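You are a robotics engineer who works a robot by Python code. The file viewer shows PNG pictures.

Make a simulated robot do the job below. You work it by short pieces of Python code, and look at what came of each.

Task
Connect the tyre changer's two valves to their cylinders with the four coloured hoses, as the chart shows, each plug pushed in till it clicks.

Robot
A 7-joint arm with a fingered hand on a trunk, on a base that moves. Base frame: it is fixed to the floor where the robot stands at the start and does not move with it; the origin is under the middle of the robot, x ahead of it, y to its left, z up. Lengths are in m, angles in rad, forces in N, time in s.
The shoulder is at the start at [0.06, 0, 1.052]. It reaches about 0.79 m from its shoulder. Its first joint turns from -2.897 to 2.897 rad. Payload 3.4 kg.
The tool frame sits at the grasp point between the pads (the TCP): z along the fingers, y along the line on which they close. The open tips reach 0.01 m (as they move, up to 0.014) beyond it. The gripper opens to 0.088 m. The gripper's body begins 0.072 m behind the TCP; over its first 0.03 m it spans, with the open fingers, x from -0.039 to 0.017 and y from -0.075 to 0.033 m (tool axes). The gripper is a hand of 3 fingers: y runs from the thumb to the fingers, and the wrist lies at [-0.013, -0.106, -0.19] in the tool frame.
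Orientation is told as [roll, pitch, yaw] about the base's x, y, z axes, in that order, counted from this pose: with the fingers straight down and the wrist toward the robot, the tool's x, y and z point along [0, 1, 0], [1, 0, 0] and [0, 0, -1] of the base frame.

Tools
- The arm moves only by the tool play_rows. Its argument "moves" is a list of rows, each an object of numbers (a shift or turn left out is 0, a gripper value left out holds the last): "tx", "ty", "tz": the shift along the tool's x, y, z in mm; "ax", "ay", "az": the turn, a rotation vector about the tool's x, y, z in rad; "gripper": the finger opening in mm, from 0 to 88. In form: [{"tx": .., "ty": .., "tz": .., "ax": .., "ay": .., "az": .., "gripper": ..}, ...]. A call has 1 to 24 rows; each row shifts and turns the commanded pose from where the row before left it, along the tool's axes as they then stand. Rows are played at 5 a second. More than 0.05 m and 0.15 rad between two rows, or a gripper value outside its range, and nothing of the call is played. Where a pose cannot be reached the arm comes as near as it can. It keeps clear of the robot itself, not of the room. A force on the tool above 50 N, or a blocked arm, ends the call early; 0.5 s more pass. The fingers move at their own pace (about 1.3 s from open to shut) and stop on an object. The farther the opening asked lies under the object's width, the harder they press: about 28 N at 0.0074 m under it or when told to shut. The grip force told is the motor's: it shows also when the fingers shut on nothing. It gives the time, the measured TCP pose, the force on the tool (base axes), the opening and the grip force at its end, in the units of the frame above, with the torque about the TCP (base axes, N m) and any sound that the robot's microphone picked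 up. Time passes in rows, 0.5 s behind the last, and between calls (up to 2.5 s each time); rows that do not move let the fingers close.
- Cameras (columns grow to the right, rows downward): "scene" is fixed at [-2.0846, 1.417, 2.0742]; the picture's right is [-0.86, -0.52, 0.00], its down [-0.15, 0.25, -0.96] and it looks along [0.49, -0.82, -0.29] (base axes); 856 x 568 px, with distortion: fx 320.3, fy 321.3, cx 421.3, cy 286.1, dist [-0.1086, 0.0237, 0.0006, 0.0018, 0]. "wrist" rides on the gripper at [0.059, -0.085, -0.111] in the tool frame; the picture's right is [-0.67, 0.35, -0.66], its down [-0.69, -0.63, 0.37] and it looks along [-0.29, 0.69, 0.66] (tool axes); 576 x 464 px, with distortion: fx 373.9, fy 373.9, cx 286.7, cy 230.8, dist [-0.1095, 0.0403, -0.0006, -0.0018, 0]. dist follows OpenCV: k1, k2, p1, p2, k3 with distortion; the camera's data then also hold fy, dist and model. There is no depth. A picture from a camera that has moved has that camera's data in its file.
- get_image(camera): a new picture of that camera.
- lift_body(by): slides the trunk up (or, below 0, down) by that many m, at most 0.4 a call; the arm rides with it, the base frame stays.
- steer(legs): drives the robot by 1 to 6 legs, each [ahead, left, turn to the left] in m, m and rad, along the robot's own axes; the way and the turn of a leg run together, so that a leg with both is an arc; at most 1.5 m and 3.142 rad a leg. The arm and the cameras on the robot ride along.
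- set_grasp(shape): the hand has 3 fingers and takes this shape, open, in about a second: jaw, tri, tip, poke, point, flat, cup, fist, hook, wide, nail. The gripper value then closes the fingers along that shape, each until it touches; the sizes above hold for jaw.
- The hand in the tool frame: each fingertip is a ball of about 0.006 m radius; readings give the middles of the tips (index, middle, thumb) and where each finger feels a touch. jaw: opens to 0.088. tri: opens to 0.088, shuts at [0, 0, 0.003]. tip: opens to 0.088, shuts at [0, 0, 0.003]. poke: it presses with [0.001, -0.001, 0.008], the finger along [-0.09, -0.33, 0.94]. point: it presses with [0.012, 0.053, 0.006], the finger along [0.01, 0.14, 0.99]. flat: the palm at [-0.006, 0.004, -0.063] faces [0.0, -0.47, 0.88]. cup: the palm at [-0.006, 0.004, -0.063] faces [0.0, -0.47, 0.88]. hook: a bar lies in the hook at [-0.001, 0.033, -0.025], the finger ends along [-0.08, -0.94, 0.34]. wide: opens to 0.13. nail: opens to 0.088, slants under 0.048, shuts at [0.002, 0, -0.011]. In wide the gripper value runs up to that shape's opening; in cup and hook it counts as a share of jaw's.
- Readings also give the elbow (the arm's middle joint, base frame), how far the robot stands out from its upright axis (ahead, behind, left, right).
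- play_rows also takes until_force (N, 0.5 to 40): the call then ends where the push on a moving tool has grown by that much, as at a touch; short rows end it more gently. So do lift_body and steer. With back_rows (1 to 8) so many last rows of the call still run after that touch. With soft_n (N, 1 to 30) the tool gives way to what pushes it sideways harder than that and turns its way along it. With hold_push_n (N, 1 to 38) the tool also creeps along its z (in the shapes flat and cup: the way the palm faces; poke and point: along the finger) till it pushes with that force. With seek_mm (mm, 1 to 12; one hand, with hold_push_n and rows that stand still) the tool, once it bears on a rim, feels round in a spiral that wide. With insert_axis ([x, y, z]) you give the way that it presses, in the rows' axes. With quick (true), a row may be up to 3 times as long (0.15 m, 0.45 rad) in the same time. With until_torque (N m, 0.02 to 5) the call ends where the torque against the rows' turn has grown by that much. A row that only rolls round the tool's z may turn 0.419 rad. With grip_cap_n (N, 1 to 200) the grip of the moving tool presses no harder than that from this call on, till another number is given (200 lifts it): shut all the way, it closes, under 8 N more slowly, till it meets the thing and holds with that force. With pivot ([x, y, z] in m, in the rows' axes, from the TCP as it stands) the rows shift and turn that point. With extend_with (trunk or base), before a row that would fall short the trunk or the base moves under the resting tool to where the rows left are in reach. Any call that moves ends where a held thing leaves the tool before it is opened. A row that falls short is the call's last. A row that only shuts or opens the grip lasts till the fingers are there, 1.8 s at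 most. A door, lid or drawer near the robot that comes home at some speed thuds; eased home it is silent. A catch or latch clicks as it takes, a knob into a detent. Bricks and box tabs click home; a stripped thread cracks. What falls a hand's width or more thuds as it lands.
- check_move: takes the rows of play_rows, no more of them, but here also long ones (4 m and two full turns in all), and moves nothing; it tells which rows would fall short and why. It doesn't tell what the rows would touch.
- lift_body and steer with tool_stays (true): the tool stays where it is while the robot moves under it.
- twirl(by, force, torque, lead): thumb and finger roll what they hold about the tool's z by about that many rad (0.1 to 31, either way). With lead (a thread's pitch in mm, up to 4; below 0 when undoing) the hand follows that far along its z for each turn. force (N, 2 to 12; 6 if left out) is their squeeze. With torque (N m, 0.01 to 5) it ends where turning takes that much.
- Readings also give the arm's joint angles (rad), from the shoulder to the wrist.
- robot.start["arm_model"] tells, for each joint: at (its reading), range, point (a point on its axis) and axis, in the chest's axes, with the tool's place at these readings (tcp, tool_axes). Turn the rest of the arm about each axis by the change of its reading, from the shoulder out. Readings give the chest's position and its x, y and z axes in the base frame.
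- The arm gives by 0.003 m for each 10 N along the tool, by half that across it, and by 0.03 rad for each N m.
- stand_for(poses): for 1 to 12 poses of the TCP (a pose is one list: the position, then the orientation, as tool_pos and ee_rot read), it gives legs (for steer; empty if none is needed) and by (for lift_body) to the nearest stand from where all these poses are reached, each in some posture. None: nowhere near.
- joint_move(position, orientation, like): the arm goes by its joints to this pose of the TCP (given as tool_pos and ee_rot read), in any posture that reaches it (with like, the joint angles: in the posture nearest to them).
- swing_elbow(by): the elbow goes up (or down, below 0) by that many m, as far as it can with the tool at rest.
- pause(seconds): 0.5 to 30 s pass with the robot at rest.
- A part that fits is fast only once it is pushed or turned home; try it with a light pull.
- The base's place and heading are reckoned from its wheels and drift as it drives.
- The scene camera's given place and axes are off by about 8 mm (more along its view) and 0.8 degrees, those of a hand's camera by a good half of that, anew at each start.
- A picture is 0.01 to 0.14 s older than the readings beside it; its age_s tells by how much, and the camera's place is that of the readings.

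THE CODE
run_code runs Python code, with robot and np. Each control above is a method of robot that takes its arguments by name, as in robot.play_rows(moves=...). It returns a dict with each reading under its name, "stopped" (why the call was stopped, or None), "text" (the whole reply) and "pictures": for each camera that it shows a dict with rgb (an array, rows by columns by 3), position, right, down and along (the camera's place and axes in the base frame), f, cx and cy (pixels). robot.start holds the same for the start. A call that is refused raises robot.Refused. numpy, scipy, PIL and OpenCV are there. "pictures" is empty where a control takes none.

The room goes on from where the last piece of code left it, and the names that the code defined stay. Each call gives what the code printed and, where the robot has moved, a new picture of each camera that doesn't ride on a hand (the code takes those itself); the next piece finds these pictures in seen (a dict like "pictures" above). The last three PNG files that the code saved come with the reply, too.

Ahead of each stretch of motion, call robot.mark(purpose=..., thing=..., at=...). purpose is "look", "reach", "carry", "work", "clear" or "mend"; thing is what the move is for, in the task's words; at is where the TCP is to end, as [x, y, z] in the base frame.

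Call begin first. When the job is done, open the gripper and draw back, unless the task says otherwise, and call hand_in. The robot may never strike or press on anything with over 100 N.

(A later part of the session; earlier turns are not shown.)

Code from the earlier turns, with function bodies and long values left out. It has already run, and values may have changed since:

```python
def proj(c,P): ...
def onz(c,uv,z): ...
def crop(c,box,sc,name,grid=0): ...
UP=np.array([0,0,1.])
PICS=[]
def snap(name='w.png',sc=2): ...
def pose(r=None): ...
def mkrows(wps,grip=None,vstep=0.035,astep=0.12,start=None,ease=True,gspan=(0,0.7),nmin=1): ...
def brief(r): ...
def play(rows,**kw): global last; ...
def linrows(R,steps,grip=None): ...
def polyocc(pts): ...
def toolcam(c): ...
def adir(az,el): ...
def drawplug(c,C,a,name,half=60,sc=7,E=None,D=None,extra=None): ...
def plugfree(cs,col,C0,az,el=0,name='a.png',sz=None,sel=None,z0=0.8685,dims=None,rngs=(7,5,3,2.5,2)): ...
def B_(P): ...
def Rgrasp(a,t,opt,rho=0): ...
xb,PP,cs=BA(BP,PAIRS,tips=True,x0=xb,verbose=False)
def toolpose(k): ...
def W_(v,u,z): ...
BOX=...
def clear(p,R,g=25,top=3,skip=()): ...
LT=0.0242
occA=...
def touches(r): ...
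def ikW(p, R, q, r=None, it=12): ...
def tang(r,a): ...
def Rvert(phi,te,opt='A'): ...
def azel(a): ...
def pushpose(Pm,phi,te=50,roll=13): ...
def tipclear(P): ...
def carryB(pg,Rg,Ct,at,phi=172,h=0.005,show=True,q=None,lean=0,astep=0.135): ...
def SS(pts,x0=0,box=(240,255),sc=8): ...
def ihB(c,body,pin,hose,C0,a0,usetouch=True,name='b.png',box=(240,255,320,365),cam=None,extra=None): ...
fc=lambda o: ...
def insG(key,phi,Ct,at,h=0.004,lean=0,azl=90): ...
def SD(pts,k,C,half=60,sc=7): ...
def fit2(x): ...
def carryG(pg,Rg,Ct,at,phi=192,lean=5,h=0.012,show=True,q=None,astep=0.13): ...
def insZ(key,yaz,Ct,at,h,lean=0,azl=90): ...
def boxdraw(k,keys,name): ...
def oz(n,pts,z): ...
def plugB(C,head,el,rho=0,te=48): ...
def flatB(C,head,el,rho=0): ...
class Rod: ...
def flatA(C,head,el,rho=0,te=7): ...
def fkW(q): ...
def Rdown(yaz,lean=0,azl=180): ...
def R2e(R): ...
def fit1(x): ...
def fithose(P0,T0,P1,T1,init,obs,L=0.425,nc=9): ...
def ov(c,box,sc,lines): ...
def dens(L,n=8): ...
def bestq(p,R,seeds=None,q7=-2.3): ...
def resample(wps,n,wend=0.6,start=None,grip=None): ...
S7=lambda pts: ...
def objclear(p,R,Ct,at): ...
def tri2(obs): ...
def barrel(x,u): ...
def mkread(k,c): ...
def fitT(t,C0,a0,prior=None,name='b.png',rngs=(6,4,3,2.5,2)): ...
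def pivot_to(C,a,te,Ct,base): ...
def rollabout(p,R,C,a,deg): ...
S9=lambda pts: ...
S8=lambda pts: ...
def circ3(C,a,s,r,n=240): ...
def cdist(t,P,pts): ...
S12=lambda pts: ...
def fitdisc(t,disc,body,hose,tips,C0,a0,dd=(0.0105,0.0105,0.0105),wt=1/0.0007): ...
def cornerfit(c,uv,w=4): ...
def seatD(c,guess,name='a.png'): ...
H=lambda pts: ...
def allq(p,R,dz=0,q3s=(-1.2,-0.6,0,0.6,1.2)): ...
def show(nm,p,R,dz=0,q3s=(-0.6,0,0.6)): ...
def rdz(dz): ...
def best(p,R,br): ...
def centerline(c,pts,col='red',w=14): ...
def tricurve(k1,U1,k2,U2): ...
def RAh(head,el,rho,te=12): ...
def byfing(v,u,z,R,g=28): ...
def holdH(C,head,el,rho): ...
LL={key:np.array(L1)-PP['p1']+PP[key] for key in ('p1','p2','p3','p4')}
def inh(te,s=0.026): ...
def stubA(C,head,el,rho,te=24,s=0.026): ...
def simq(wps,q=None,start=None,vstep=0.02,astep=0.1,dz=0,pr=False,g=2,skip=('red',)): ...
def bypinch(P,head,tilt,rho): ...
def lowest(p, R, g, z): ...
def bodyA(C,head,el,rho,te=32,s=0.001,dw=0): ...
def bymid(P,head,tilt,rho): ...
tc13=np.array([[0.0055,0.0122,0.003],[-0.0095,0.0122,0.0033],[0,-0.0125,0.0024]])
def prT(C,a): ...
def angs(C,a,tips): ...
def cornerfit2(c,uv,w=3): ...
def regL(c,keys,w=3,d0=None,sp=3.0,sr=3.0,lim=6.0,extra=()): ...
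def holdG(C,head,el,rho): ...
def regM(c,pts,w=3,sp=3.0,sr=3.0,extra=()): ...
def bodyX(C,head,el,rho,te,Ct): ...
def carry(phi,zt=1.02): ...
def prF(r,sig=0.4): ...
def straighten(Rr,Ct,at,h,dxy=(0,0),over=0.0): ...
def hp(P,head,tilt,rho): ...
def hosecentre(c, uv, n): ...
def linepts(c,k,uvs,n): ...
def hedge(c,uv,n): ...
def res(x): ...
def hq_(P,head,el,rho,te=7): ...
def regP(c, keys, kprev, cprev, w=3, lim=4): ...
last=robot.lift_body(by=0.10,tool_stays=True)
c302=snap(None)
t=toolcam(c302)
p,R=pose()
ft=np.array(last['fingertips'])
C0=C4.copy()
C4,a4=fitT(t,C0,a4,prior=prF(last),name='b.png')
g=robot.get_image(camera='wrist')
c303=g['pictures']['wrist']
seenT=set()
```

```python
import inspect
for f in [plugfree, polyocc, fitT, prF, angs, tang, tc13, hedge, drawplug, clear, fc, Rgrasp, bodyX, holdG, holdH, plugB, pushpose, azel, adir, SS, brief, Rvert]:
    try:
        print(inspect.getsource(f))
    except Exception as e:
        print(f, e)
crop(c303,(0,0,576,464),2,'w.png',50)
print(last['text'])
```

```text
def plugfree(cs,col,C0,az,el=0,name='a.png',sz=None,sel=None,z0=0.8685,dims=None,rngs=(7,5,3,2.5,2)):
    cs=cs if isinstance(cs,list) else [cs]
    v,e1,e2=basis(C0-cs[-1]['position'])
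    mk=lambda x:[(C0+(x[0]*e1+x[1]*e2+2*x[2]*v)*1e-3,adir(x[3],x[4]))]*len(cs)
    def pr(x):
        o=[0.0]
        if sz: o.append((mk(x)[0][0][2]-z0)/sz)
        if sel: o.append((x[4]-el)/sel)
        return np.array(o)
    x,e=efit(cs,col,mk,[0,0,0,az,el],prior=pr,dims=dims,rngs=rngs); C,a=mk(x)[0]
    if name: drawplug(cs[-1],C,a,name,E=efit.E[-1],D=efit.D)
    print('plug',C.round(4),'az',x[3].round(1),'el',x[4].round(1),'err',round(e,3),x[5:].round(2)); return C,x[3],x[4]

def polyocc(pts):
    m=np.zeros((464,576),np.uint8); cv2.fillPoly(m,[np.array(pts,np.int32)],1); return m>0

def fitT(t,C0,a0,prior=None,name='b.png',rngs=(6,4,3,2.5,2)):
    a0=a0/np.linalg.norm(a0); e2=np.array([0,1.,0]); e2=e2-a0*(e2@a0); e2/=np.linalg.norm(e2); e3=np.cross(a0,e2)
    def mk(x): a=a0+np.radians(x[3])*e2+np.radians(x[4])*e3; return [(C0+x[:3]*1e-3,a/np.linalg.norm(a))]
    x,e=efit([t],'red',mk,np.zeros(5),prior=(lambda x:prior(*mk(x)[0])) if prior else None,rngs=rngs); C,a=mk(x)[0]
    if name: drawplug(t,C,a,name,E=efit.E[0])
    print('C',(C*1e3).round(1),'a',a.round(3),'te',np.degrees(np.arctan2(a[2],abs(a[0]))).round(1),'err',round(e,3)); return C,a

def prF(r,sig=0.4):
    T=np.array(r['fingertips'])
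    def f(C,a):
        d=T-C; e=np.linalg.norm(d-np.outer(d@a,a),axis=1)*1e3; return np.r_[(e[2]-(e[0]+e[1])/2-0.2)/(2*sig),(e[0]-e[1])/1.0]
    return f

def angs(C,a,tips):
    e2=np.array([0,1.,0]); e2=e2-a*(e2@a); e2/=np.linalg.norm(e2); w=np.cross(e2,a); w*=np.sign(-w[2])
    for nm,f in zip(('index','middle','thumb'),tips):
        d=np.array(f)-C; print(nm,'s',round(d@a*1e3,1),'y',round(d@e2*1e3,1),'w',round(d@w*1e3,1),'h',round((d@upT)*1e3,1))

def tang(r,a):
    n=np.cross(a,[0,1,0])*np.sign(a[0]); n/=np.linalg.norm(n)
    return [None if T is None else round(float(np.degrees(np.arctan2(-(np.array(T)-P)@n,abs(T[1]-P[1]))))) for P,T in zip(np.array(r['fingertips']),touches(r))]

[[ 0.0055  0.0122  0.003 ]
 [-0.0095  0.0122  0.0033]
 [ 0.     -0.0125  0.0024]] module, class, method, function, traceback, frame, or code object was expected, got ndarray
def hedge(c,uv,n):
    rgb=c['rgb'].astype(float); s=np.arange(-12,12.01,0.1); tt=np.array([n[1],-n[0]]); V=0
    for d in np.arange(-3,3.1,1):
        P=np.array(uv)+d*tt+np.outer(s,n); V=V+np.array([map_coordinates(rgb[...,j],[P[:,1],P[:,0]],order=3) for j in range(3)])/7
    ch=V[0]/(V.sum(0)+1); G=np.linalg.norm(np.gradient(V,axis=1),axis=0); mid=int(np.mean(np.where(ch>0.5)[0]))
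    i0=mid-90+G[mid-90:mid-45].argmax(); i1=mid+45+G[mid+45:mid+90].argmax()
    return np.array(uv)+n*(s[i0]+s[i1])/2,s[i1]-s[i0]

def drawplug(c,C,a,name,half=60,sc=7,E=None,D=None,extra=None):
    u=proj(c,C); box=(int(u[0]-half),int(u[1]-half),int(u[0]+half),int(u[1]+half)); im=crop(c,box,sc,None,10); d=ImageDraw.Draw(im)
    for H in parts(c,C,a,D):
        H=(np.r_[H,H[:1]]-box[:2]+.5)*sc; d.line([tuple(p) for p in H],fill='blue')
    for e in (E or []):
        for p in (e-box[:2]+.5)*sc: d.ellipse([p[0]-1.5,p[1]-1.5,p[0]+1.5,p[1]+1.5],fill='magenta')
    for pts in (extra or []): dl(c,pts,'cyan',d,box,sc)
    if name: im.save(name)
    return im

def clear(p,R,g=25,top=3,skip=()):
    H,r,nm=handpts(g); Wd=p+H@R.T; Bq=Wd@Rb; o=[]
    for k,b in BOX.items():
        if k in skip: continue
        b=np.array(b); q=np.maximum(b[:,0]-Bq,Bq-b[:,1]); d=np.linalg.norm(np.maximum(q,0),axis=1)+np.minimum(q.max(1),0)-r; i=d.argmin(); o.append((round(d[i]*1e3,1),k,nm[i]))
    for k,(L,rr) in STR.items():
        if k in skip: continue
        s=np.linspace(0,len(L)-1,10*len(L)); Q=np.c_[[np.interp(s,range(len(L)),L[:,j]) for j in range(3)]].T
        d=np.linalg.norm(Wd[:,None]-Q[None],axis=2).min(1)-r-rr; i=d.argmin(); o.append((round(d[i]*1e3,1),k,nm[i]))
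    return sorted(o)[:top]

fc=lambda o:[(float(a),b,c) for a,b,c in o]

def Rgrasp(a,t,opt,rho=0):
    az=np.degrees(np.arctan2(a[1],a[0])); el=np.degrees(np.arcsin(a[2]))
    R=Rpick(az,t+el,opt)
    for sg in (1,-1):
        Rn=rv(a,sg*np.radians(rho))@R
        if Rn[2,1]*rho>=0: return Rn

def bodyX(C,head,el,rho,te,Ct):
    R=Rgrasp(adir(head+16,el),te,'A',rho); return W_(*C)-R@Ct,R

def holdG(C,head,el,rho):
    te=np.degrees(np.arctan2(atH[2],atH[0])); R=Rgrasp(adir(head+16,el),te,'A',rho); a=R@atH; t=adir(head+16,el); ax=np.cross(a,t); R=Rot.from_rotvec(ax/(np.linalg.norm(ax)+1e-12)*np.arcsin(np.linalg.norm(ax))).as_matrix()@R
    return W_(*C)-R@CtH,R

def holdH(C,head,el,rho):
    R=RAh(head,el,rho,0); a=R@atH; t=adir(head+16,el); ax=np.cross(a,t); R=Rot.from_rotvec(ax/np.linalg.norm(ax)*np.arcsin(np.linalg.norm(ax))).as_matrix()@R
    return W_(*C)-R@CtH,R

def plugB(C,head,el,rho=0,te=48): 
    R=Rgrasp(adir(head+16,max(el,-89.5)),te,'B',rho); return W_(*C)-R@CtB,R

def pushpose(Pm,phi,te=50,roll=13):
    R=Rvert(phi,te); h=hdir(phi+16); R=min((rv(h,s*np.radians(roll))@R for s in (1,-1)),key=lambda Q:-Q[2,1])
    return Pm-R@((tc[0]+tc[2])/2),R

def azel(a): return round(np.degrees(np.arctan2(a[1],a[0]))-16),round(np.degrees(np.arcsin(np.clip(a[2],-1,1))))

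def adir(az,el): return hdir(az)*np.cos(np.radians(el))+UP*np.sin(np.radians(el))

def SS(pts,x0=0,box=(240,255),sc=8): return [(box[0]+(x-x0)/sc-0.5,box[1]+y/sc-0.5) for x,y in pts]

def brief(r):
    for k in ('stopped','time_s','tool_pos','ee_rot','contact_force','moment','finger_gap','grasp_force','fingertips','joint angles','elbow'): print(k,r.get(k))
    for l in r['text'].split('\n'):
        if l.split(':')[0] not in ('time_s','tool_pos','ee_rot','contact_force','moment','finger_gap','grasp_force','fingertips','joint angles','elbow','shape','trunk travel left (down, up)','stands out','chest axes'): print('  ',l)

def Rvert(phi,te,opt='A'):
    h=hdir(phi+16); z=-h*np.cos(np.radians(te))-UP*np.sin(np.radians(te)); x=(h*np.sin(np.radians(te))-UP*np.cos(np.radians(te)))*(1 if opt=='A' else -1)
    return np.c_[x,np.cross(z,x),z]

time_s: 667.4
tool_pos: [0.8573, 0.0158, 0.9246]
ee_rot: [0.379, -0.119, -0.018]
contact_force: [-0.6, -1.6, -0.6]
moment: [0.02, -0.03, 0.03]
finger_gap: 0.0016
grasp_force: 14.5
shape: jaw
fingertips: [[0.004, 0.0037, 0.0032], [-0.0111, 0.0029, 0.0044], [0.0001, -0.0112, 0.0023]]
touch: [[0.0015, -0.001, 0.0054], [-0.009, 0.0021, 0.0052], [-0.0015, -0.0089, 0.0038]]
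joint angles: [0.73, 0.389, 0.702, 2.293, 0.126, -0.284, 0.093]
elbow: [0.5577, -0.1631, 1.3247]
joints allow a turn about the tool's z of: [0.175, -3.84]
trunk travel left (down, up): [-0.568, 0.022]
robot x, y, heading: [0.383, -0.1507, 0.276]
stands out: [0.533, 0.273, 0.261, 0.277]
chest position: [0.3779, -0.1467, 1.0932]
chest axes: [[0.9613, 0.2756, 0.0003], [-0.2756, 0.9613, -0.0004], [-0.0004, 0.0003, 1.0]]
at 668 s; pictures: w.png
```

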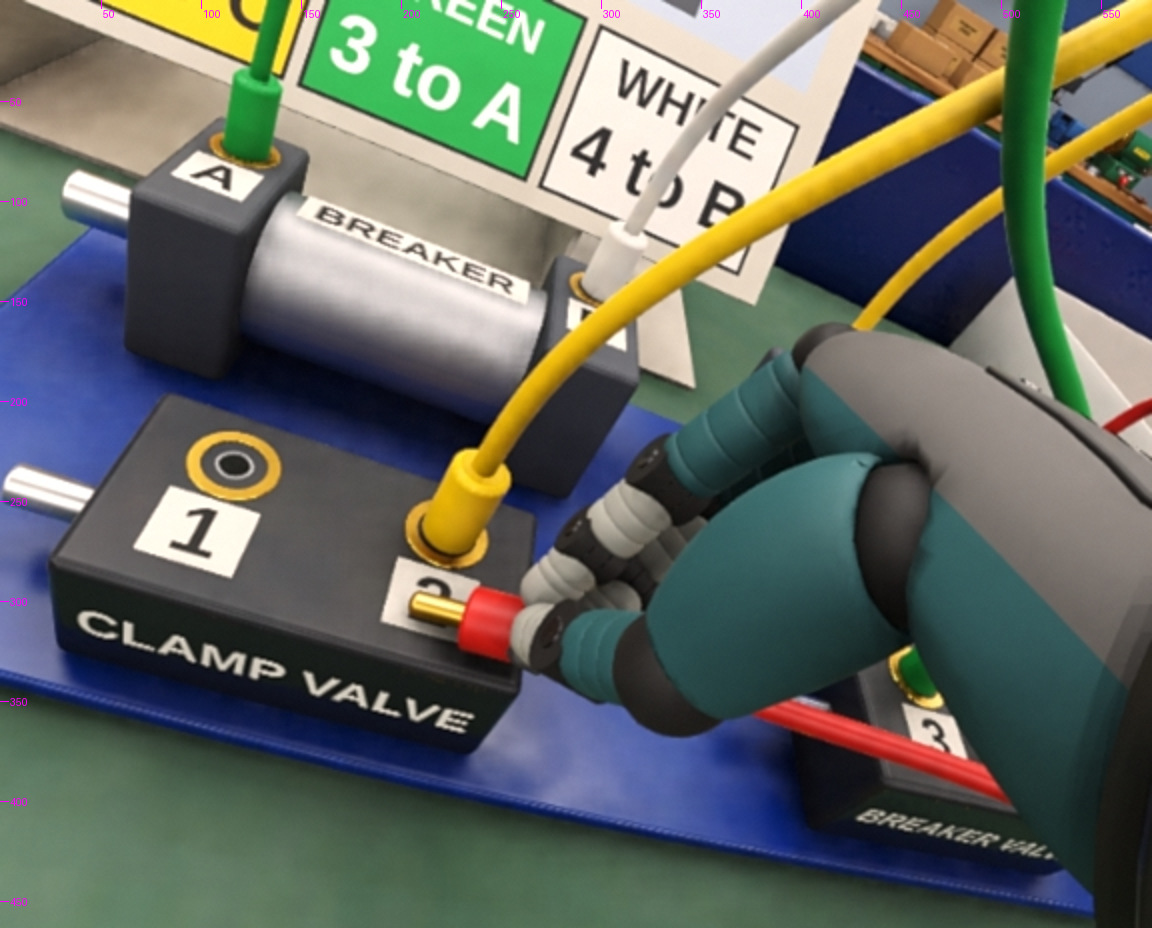

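```python
k303=regM(c303,{('p1',0):(135,543),('p1',1):(167,486),('p1',2):(260,506),('p1',3):(233,577),('p2',0):(381,622),('p2',1):(399,557)})
k303['occ']=polyocc([(256,280),(262,296),(254,312),(256,334),(300,360),(380,370),(380,250),(280,250)])
C,az,el=plugfree(k303,'red',W_(0.829,-0.22,0.9115),88+16,0,sz=0.0005,z0=0.9115,sel=3)
print(B_(C),az-16,el)
pr_,Rr_=toolpose(k303)
print([B_(pr_+Rr_@np.array(t)) for t in last['fingertips']])
print(B_(pr_),azel(Rr_[:,0]),azel(Rr_[:,1]),azel(Rr_[:,2]))
```

```text
d [ 0.5 -0.  -1.1 -1.4 -0.3  2.2] res [-1.6  2.2  0.3 -2.6  0.9  4.5  0.8 -1.4  0.3 -1.  -0.8 -1.8] tool-read [-0.1 -1.7  1.2]
plug [0.8565 0.0179 0.9116] az 107.1 el 1.9 err 0.333 []
[ 0.8282 -0.2189  0.9116] 91.12363609554127 1.8977798117909779
[array([ 0.8335, -0.2193,  0.9248]), array([ 0.8296, -0.2323,  0.9181]), array([ 0.8183, -0.2188,  0.9224])]
[ 0.8284 -0.2229  0.9258] (76, 22) (-17, 7) (56, -67)
at 668 s; pictures: a.png
```

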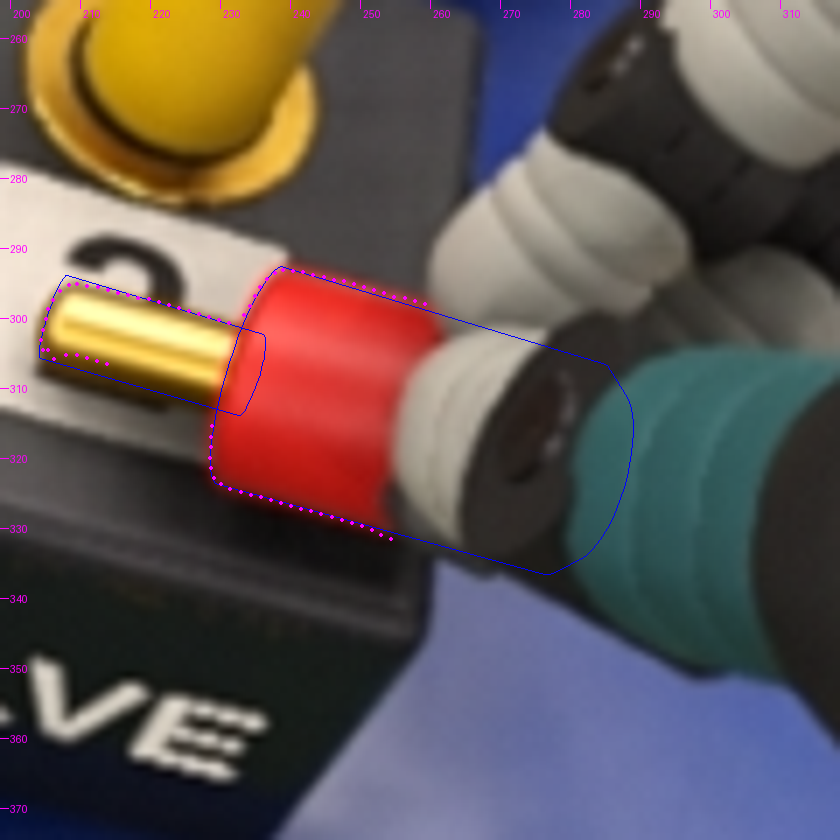

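```python
CN=B_(C); hN=91
print(LT, {k:B_(v) for k,v in PP.items()})
print({k:v for k,v in BOX.items()})
PS=CN-0.0255*np.array([np.cos(np.radians(hN)),np.sin(np.radians(hN)),0])
def hz(P,head,el,rho,te,pc):
    R=Rgrasp(adir(head+16,el),te,'A',rho); return W_(*P)-R@np.array(pc),R
PCg=np.array([-0.0014,-0.001,0.002])
for rho in (10,20,30,40,50):
    p,R=hz(PS,hN,0,rho,10,PCg)
    q,e,er,P=ikW(p,R,np.array(last['joint angles']),r=rdz(0),it=40)
    print(rho,B_(p),q.round(2),round(e*1e3,1),fc(clear(p,R,26,4,('red',))))
Ct_,at_=inh(10)
q=np.array([-0.23,0.79,0.35,2.06,0.86,-1.22,-1.76])
for phi in (120,135,150,165,180):
    p,R=insG('p1',phi,Ct_,at_,-0.013)
    q,e,er,P=ikW(p,R,q,r=rdz(0),it=40)
    print(phi,B_(p),q.round(2),round(e*1e3,1),fc(clear(p,R,6,4,('red',))))
```

```text
0.0242 {'p1': array([ 0.8558, -0.1484,  0.9046]), 'p2': array([ 0.8557, -0.1998,  0.9047]), 'p3': array([ 0.8556, -0.3479,  0.9047]), 'p4': array([ 0.8553, -0.3997,  0.9048]), 'A': array([ 0.9595, -0.1097,  0.9266]), 'B': array([ 0.9596, -0.2293,  0.9265]), 'C': array([ 0.9592, -0.3191,  0.9267]), 'D': array([ 0.959 , -0.4389,  0.9267]), 'yf': array([ 0.7424, -0.4347,  0.8699]), 'yn': array([ 0.7009, -0.4283,  0.8687]), 'plateFR': array([ 0.8099, -0.4919,  0.8681])}
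{'table': ((0.592, 1.3), (-1, 1.2), (0.5, 0.8615)), 'chart': ((1.02, 1.15), (-0.309, 0.0), (0.86, 1.2)), 'plate': ((0.8105, 0.99), (-0.491, -0.056), (0.86, 0.8702)), 'V12': ((0.8195, 0.8722), (-0.2225, -0.126), (0.86, 0.9047)), 'V34': ((0.8195, 0.8722), (-0.4218, -0.325), (0.86, 0.9047)), 'sp12': ((0.839, 0.849), (-0.127, -0.103), (0.883, 0.893)), 'sp34': ((0.839, 0.849), (-0.323, -0.302), (0.883, 0.893)), 'cylAB': ((0.914, 0.975), (-0.245, -0.096), (0.86, 0.9266)), 'tray': ((0.62, 1.1), (-0.9, -0.536), (0.86, 0.947)), 'cloth': ((0.61, 0.83), (0.135, 0.45), (0.86, 0.885)), 'rodA': [[0.94, 0.956], [-0.096, -0.062], [0.888, 0.906]], 'rodD': [[0.94, 0.956], [-0.485, -0.45], [0.888, 0.906]], 'blkD': ((0.917, 0.976), (-0.4545, -0.424), (0.86, 0.9266)), 'blkC': ((0.917, 0.976), (-0.334, -0.303), (0.86, 0.9266))}
10 [ 0.8292 -0.2434  0.914 ] [ 0.85  0.47  0.74  2.24 -0.21 -0.23 -0.04] 0.0 [(-2.3, 'green', 'palm'), (12.7, 'V12', 'index'), (24.4, 'yellow', 'indexP'), (25.0, 'y2plug', 'index')]
20 [ 0.8288 -0.2434  0.914 ] [ 0.87  0.51  0.72  2.34 -0.28 -0.52 -0.05] 0.0 [(5.2, 'green', 'palm'), (14.8, 'V12', 'index'), (25.4, 'y2plug', 'index'), (25.6, 'yellow', 'indexP')]
30 [ 0.8284 -0.2434  0.914 ] [ 0.86  0.59  0.67  2.4  -0.34 -0.81 -0.11] 0.0 [(15.5, 'V12', 'thumb'), (16.3, 'green', 'palm'), (25.8, 'plate', 'thumb'), (25.9, 'yellow', 'index')]
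40 [ 0.828  -0.2434  0.9139] [ 0.85  0.73  0.62  2.41 -0.43 -1.08 -0.19] 0.0 [(14.9, 'V12', 'thumb'), (23.1, 'plate', 'thumb'), (26.5, 'yellow', 'index'), (27.1, 'y2plug', 'index')]
50 [ 0.8276 -0.2434  0.9138] [ 0.89  0.91  0.6   2.38 -0.57 -1.3  -0.3 ] 0.0 [(14.5, 'V12', 'thumb'), (20.8, 'plate', 'thumb'), (27.9, 'y2plug', 'index'), (29.0, 'yellow', 'index')]
120 [ 0.8553 -0.1429  0.9413] [-0.58  0.76  0.05  1.98  1.09 -1.26 -1.84] 0.0 [(12.7, 'table', 'cam'), (25.5, 'V12', 'index'), (32.7, 'cylAB', 'index'), (39.5, 'y2plug', 'thumb')]
135 [ 0.8539 -0.1432  0.9413] [-0.7   0.68 -0.16  2.19  0.75 -1.16 -1.58] 0.0 [(12.7, 'table', 'cam'), (25.6, 'V12', 'index'), (37.5, 'y2plug', 'thumb'), (38.1, 'sp12', 'indexP')]
150 [ 0.8526 -0.1439  0.9413] [-0.7   0.66 -0.31  2.31  0.31 -1.19 -1.34] 0.0 [(12.7, 'table', 'cam'), (25.6, 'V12', 'index'), (35.7, 'y2plug', 'thumb'), (37.1, 'sp12', 'index')]
165 [ 0.8515 -0.1449  0.9413] [-0.59  0.66 -0.39  2.35 -0.15 -1.3  -1.2 ] 0.0 [(12.7, 'table', 'cam'), (25.6, 'V12', 'index'), (34.0, 'y2plug', 'thumb'), (36.5, 'yellow', 'thumb')]
180 [ 0.8508 -0.1461  0.9413] [-0.33  0.67 -0.34  2.29 -0.62 -1.38 -1.17] 0.0 [(12.7, 'table', 'cam'), (25.5, 'V12', 'index'), (30.0, 'y2plug', 'thumb'), (31.5, 'yellow', 'thumb')]
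at 668 s; pictures: none, as the robot has not moved
```

```python
rd=mkread(k303,c303)
pG,RG=hz(PS,hN,0,30,10,PCg)
ph=pG-RG[:,2]*0.011
pr_,Rr_=toolpose(k303)
w1=(pr_+W_(0,-0.003,0.007),Rr_)
wps=[rd(*w1),rd(ph,RG)]
simq(wps,pr=True,g=26,vstep=0.01,astep=0.08)
rows=mkrows(wps,grip=26,vstep=0.01,astep=0.08,gspan=(0.2,1))
print(len(rows),[r.get('gripper') for r in rows])
robot.mark(purpose='mend',thing='red hose, second plug: new grip on the hose right behind the plug',at=[float(x) for x in wps[-1][0]])
play(rows+[{}])
c304=snap()
```

```text
[ 0.8285 -0.2226  0.929 ] [ 0.74  0.38  0.71  2.29  0.12 -0.27  0.1 ] 0.0 [(-3.6, 'green', 'palm'), (11.7, 'y2plug', 'index')]
[ 0.8282 -0.2252  0.9316] [ 0.77  0.38  0.73  2.3   0.09 -0.29  0.1 ] 0.0 [(-6.0, 'green', 'palm'), (14.5, 'y2plug', 'index')]
[ 0.8274 -0.228   0.9315] [ 0.8   0.39  0.75  2.33  0.02 -0.36  0.1 ] 0.0 [(-4.9, 'green', 'palm'), (16.9, 'y2plug', 'index')]
[ 0.8267 -0.2307  0.9313] [ 0.83  0.4   0.76  2.35 -0.04 -0.42  0.08] 0.0 [(-3.2, 'green', 'palm'), (16.5, 'V12', 'thumb')]
[ 0.8259 -0.2334  0.9308] [ 0.85  0.42  0.76  2.37 -0.1  -0.49  0.07] 0.0 [(-1.0, 'green', 'palm'), (16.3, 'V12', 'thumb')]
[ 0.8252 -0.236   0.9298] [ 0.86  0.44  0.75  2.39 -0.16 -0.56  0.04] 0.0 [(1.9, 'green', 'palm'), (16.3, 'V12', 'thumb')]
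[ 0.8245 -0.2384  0.9283] [ 0.87  0.46  0.74  2.41 -0.21 -0.63  0.01] 0.0 [(5.3, 'green', 'palm'), (16.7, 'V12', 'thumb')]
[ 0.8238 -0.2408  0.9262] [ 0.88  0.5   0.72  2.42 -0.27 -0.71 -0.02] 0.0 [(9.2, 'green', 'palm'), (17.3, 'V12', 'thumb')]
[ 0.8233 -0.2427  0.9237] [ 0.88  0.53  0.7   2.42 -0.32 -0.76 -0.06] 0.0 [(12.9, 'green', 'palm'), (18.1, 'V12', 'thumb')]
[ 0.823  -0.2436  0.9221] [ 0.88  0.54  0.69  2.43 -0.34 -0.8  -0.08] 0.0 [(15.1, 'green', 'palm'), (18.7, 'V12', 'thumb')]
 n 10 min|q6| 0.27 maxdq 0.07 err 0.0 [ 0.88  0.54  0.69  2.43 -0.34 -0.8  -0.08]
10 [None, None, 26.0, 26.0, 26.0, 26.0, 26.0, 26.0, 26.0, 26.0]
stopped None
time_s 670.0
tool_pos [0.8582, -0.0083, 0.9231]
ee_rot [0.18, -0.523, 0.294]
contact_force [-0.2, -0.2, 0.1]
moment [-0.05, 0.01, 0.02]
finger_gap 0.025
grasp_force 0.1
fingertips [[0.0046, 0.019, 0.0035], [-0.0094, 0.0195, 0.0042], [-0.0005, -0.0194, 0.0025]]
joint angles [0.901, 0.552, 0.705, 2.431, -0.346, -0.796, -0.087]
elbow [0.5799, -0.2066, 1.3023]
   joints allow a turn about the tool's z of: [6.109, -5.585]
   robot x, y, heading: [0.3829, -0.1507, 0.276]
   chest position: [0.3789, -0.1467, 1.0947]
at 670 s; pictures: scene, w.png
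```

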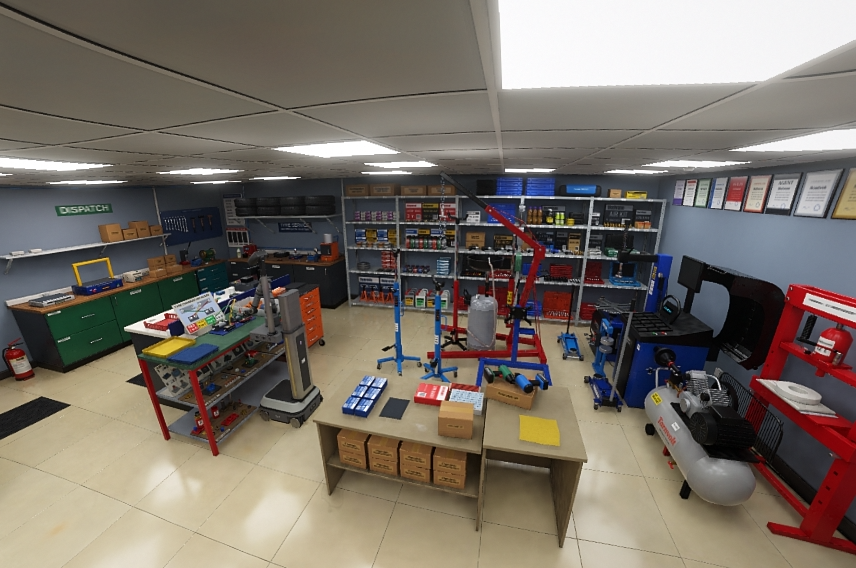

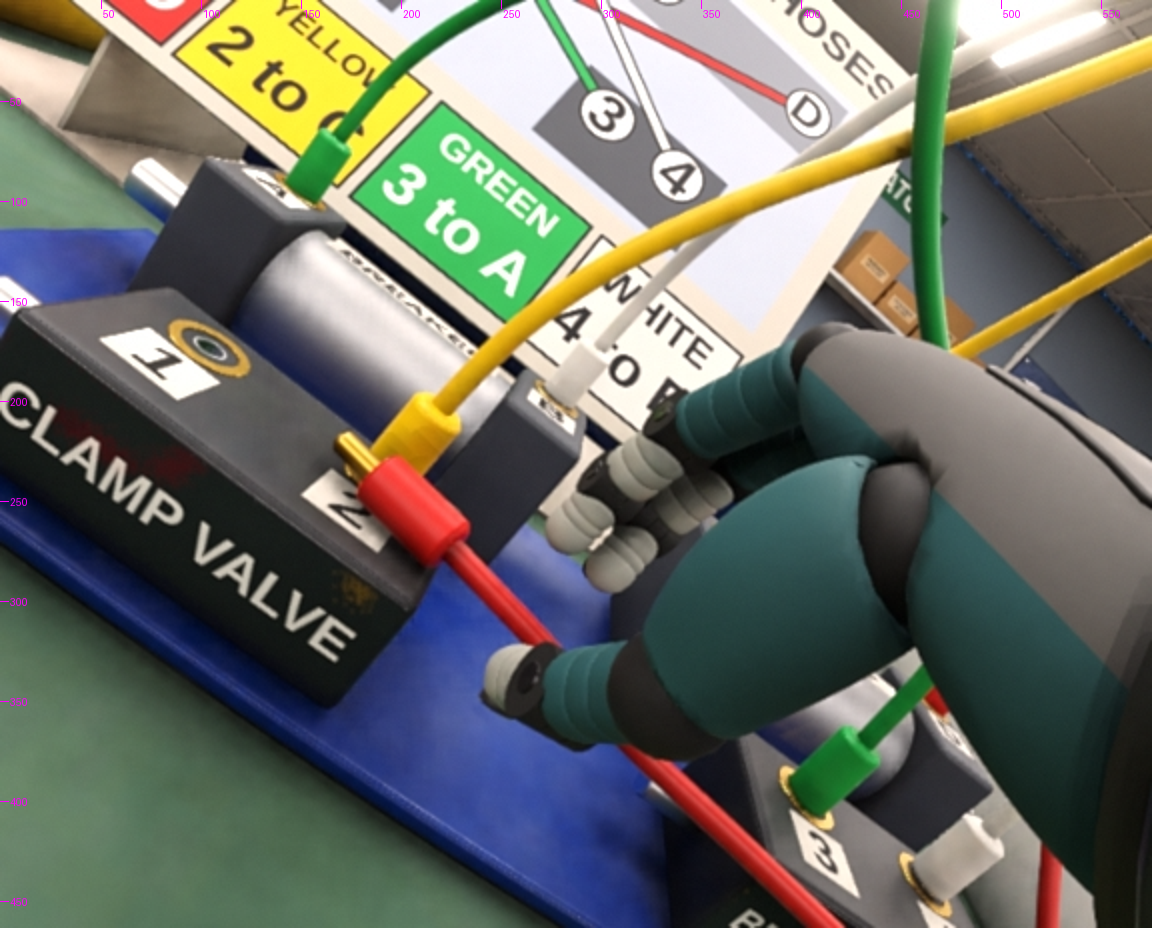

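```python
k304=regM(c304,{('p1',0):(100,340),('p1',1):(150,327),('p1',2):(219,382),('p1',3):(183,400),('p2',0):(301,494),('p2',3):(378,552),('p3',0):(790,812),('p3',3):(826,893),('p3',2):(861,897)})
k304['occ']=polyocc([(240,320),(280,318),(380,380),(240,380)])
C,az,el=plugfree(k304,'red',W_(0.8282,-0.2189,0.9115),91+16,0,sz=0.0007,z0=0.9115,sel=4)
print(B_(C),az-16,el)
im=ov(k304,(20,130,300,360),4,[(LL['p1'],'red'),(LL['p2'],'red'),([PP['p1'],PP['p2']],'cyan'),([C-s*adir(az,el) for s in np.arange(0,0.06,0.005)],'blue')]); im.save('b.png')
```

```text
d [-3.4 -2.7 -0.  -3.5 -5.6  9.2] res [  4.1   0.9   3.8   1.8   1.2   0.7  -3.1  -0.6  -1.5  -2.2  -4.2  -2.7   4.   41.2  18.9   3.  -24.4 -45.3] tool-read [-4.1 -2.1  2.7]
plug [0.858  0.019  0.9116] az 98.2 el 1.1 err 0.335 []
[ 0.83   -0.2183  0.9116] 82.23821450084036 1.0919270443622793
at 670 s; pictures: a.png, b.png
```

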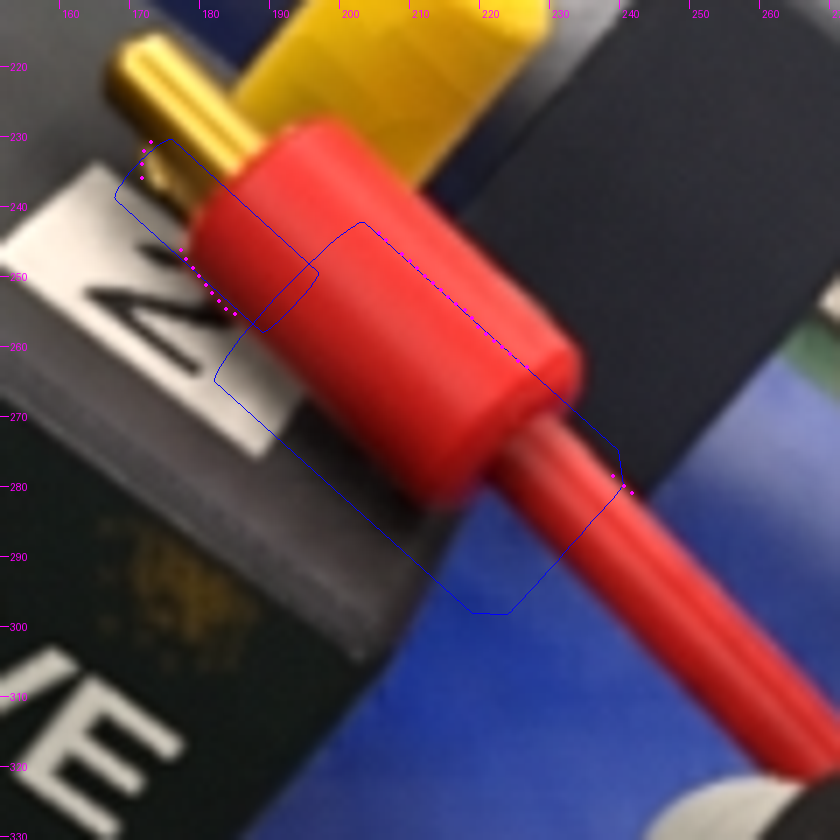

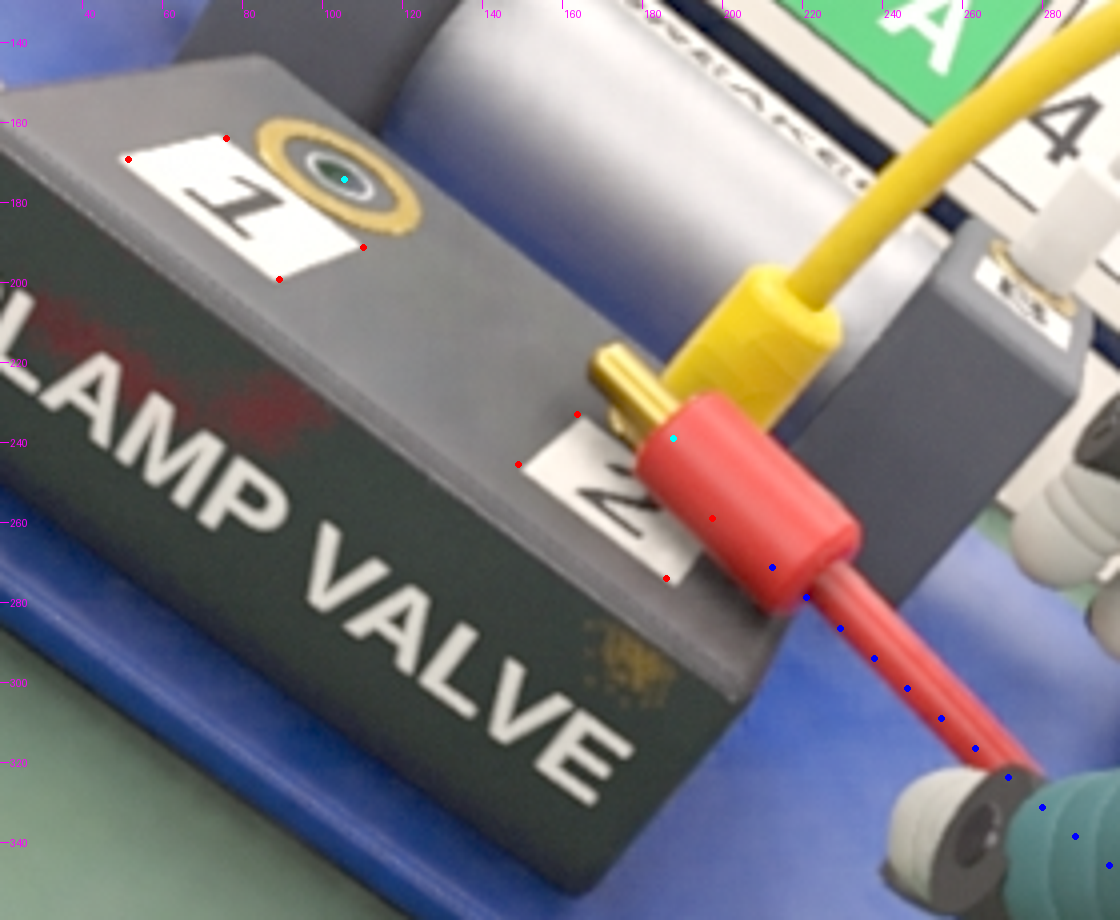

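```python
pts={('p1',0):(100,340),('p1',1):(150,327),('p1',2):(219,382),('p1',3):(183,400),('p2',0):(301,494),('p2',1):(330,469),('p2',3):(378,552)}
k304=regM(c304,pts)
print(proj(k304,np.array(LL['p3']))*2)
ov(k304,(370,370,500,464),8,[(LL['p3'],'red'),(LL['p4'],'red'),([PP['p3'],PP['p4']],'cyan')]).save('b.png')
k304['occ']=polyocc([(240,320),(280,318),(380,380),(240,380)])
C0=onz(k304,np.array([206,255.]),0.9125); print(B_(C0))
C,az,el=plugfree(k304,'red',C0,85+16,8)
print(B_(C),az-16,el)
```

```text
d [-0.3  0.7 -1.6 -1.3 -0.6 -0.8] res [ 0.7  0.4  1.4  0.4  0.8  0.2 -4.  -0.1  1.1 -0.3 -0.2 -0.4  0.3 -0.1] tool-read [-0.8 -0.8  0.4]
[[807.0654045  860.57823609]
 [790.44373525 807.49169988]
 [841.46579258 844.39927175]
 [861.67061464 898.96958615]]
[ 0.8361 -0.2104  0.9125]
plug [0.8623 0.0278 0.9124] az 88.7 el 0.1 err 0.199 []
[ 0.8366 -0.211   0.9124] 72.69528042355563 0.10908044327009675
at 670 s; pictures: b.png, a.png
```

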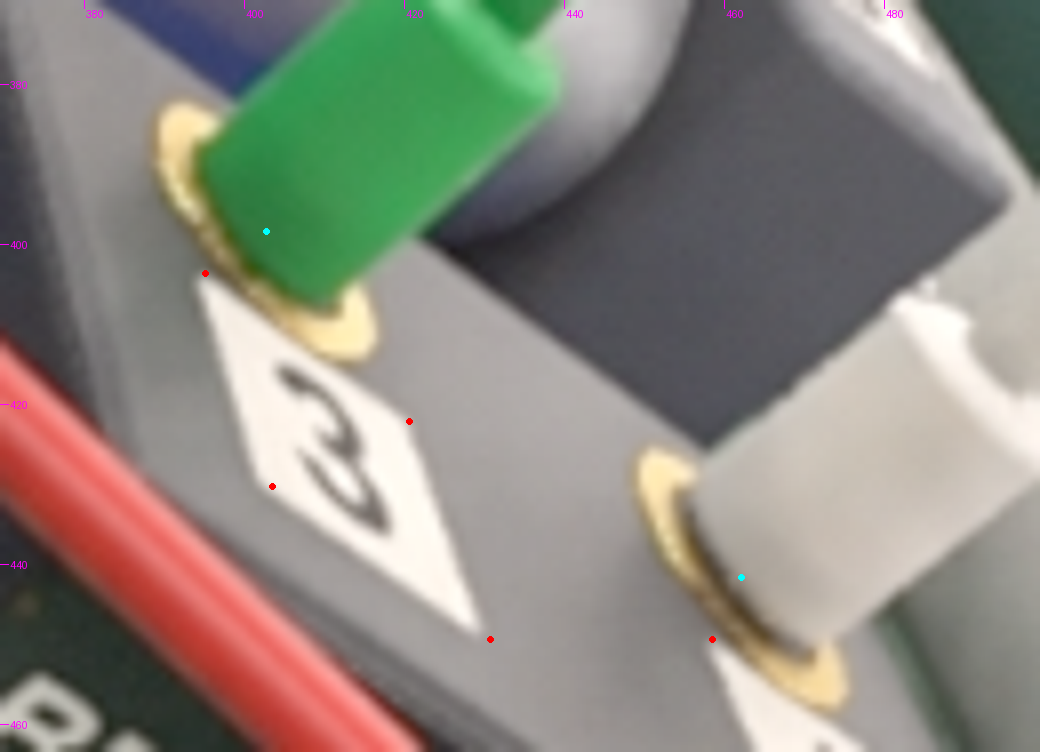

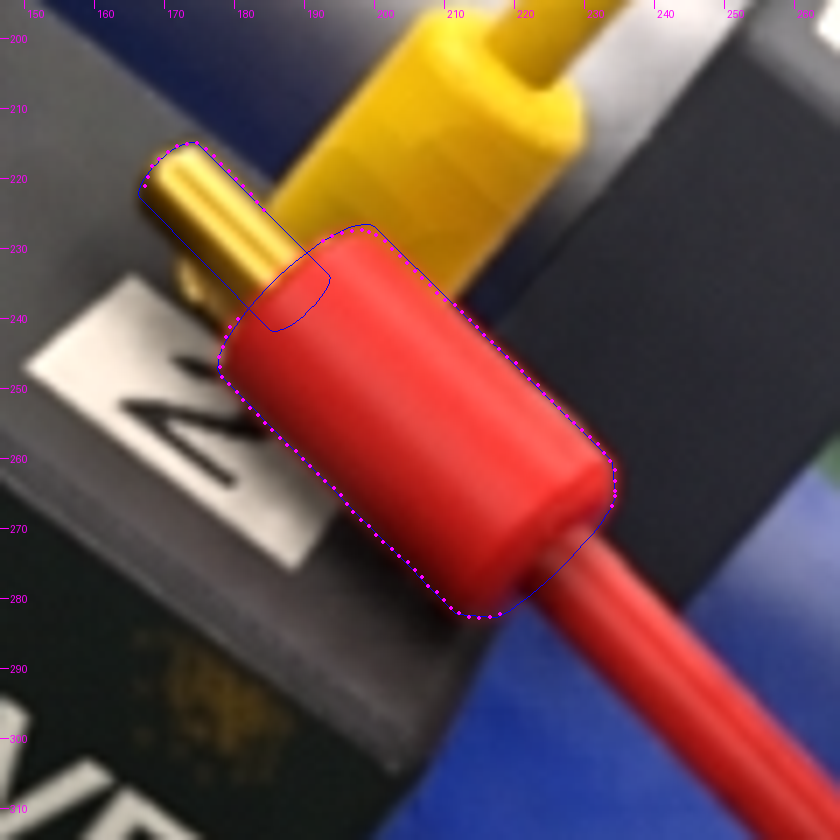

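```python
pts.update({('p3',0):(805,860),('p3',1):(789,807),('p3',2):(841,844),('p3',3):(860,898)})
k304=regM(c304,pts)
k304['occ']=polyocc([(240,320),(280,318),(380,380),(240,380)])
C,az,el=plugfree(k304,'red',C,az,0,sz=0.0004,z0=0.9115,sel=2)
print(B_(C),az-16,el)
aN=adir(az,el)
ov(k304,(150,200,430,464),4,[([C-s*aN for s in np.arange(0,0.1,0.005)],'blue')]).save('b.png')
CN=B_(C); hN=az-16
for s in (0.026,0.028,0.03):
  for rho in (20,30):
    PS=B_(C-s*aN)
    p,R=hz(PS,hN,0,rho,10,PCg)
    print(s,rho,B_(p),fc(clear(p,R,22,3,('red',))),fc(clear(p,R,6,2,('red',))))
```

```text
d [-0.8  0.6 -1.3 -2.5 -0.9 -1.5] res [ 1.1  0.6  1.6  0.5  0.8  0.2 -3.9 -0.   0.9 -0.4 -0.5 -0.5 -0.1 -0.3  1.1  0.7 -0.6 -0.9 -0.7 -0.6  0.4  0.7] tool-read [-1.3 -0.9  0.8]
plug [0.8636 0.028  0.9119] az 90.0 el 0.6 err 0.253 []
[ 0.8378 -0.2111  0.9119] 74.00151591386302 0.6353982865808944
0.026 20 [ 0.8312 -0.2352  0.914 ] [(2.3, 'V12', 'thumb'), (12.0, 'green', 'palm'), (20.9, 'yellow', 'indexP')] [(4.3, 'V12', 'thumb'), (12.0, 'green', 'palm')]
0.026 30 [ 0.8308 -0.235   0.914 ] [(2.1, 'V12', 'thumb'), (21.8, 'yellow', 'indexP'), (22.8, 'y2plug', 'index')] [(4.1, 'V12', 'thumb'), (22.1, 'yellow', 'indexP')]
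0.028 20 [ 0.8306 -0.2371  0.914 ] [(4.3, 'V12', 'thumb'), (11.6, 'green', 'palm'), (22.8, 'yellow', 'indexP')] [(6.1, 'V12', 'thumb'), (11.6, 'green', 'palm')]
0.028 30 [ 0.8302 -0.2369  0.914 ] [(4.1, 'V12', 'thumb'), (23.2, 'green', 'palm'), (23.7, 'yellow', 'indexP')] [(5.9, 'V12', 'thumb'), (23.2, 'green', 'palm')]
0.03 20 [ 0.8301 -0.2391  0.9139] [(6.3, 'V12', 'thumb'), (11.3, 'green', 'palm'), (24.9, 'yellow', 'indexP')] [(8.0, 'V12', 'thumb'), (11.3, 'green', 'palm')]
0.03 30 [ 0.8297 -0.2389  0.9139] [(6.2, 'V12', 'thumb'), (23.0, 'green', 'palm'), (25.8, 'yellow', 'indexP')] [(7.8, 'V12', 'thumb'), (23.0, 'green', 'palm')]
at 670 s; pictures: a.png, b.png
```

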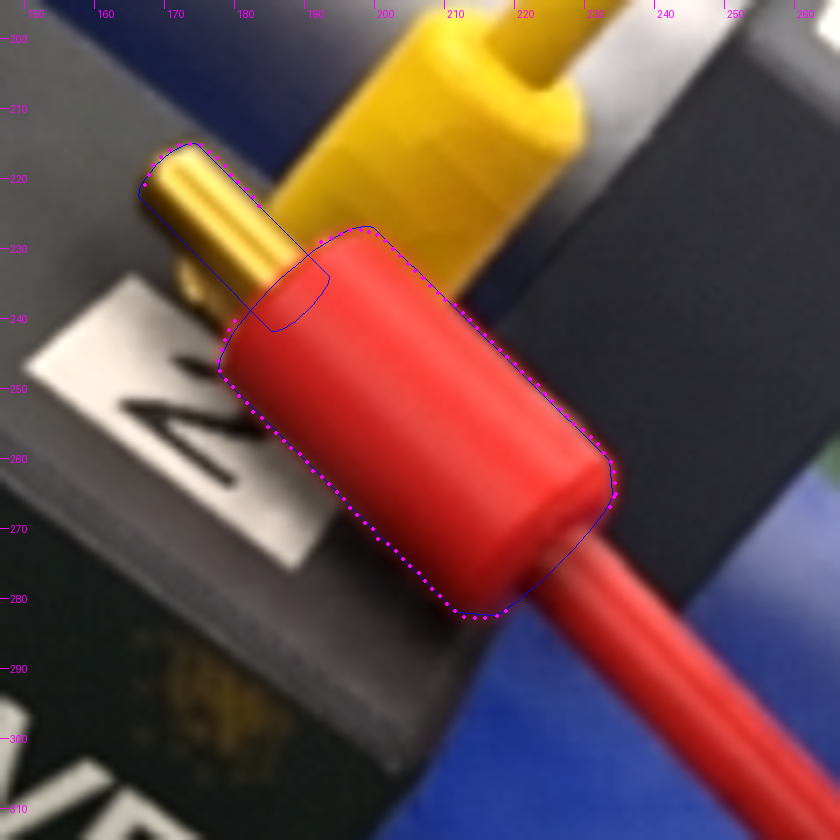

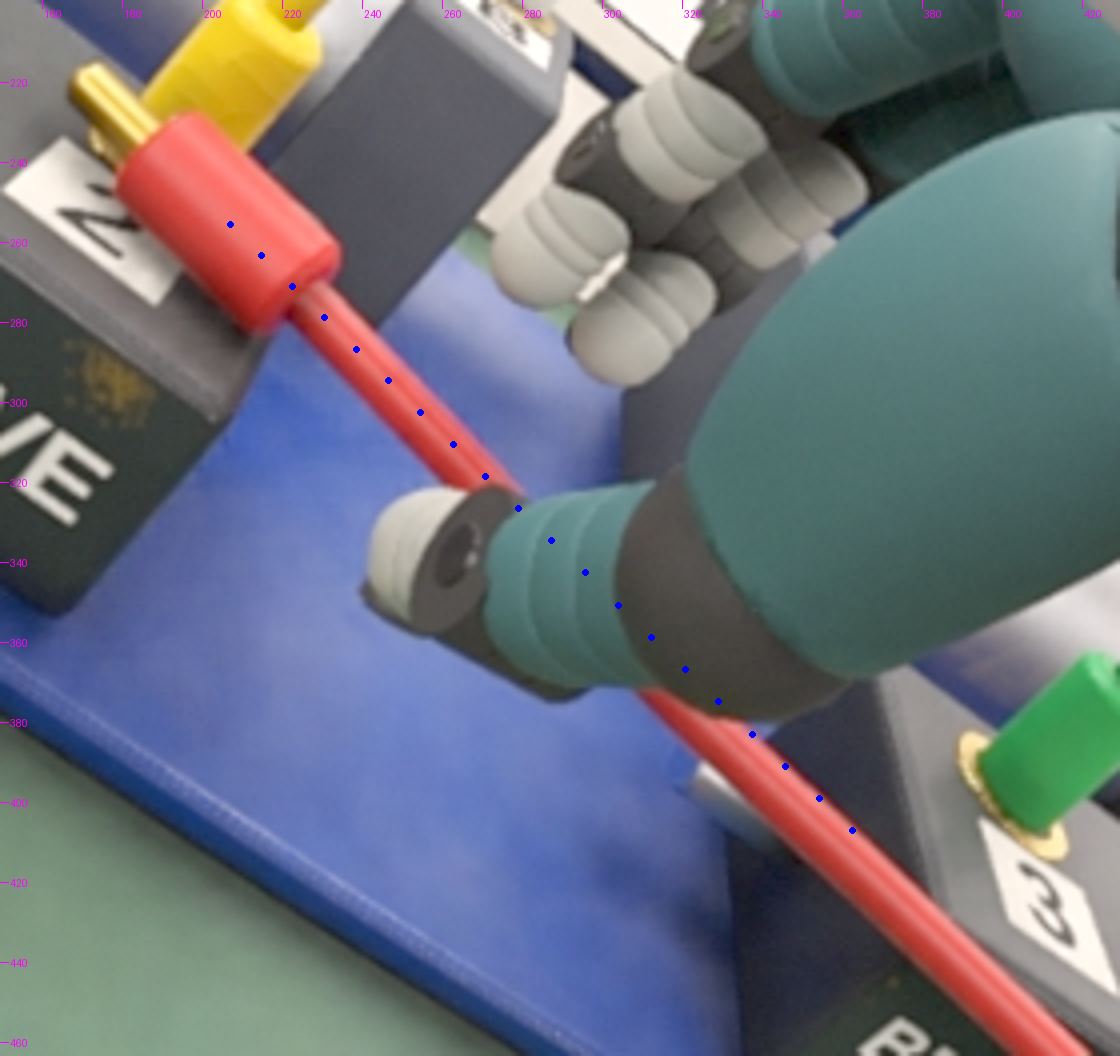

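```python
rd=mkread(k304,c304)
PS=B_(C-0.028*aN)+np.array([0,0,-0.0003])
pG,RG=hz(PS,hN,0,28,10,PCg)
wps=[rd(pG,RG)]
rows=mkrows(wps,grip=20,vstep=0.006,astep=0.08,gspan=(0,1))
print(len(rows),[fc(clear(p,R,22,1,('red',))) for p,R in mkrows.path])
robot.mark(purpose='mend',thing='red hose, second plug: new grip on the hose right behind the plug',at=[float(x) for x in wps[-1][0]])
play(rows+[{}])
c305=snap()
```

```text
6 [[(15.1, 'green', 'palm')], [(14.4, 'V12', 'thumb')], [(10.7, 'V12', 'thumb')], [(7.1, 'V12', 'thumb')], [(4.3, 'V12', 'thumb')], [(2.9, 'V12', 'thumb')]]
stopped None
time_s 671.6
tool_pos [0.8642, 0.0024, 0.9123]
ee_rot [0.176, -0.486, 0.005]
contact_force [-0.1, -0.9, -0.3]
moment [0.02, 0.0, 0.02]
finger_gap 0.0202
grasp_force 0.0
fingertips [[0.0049, 0.0158, 0.0033], [-0.0086, 0.0158, 0.0028], [0.0002, -0.017, 0.0038]]
joint angles [0.646, 0.574, 0.688, 2.414, 0.264, -0.939, -0.281]
elbow [0.5945, -0.1697, 1.2976]
   joints allow a turn about the tool's z of: [5.585, -6.109]
   robot x, y, heading: [0.3829, -0.1507, 0.276]
   chest position: [0.3789, -0.1465, 1.0947]
at 672 s; pictures: scene, w.png
```

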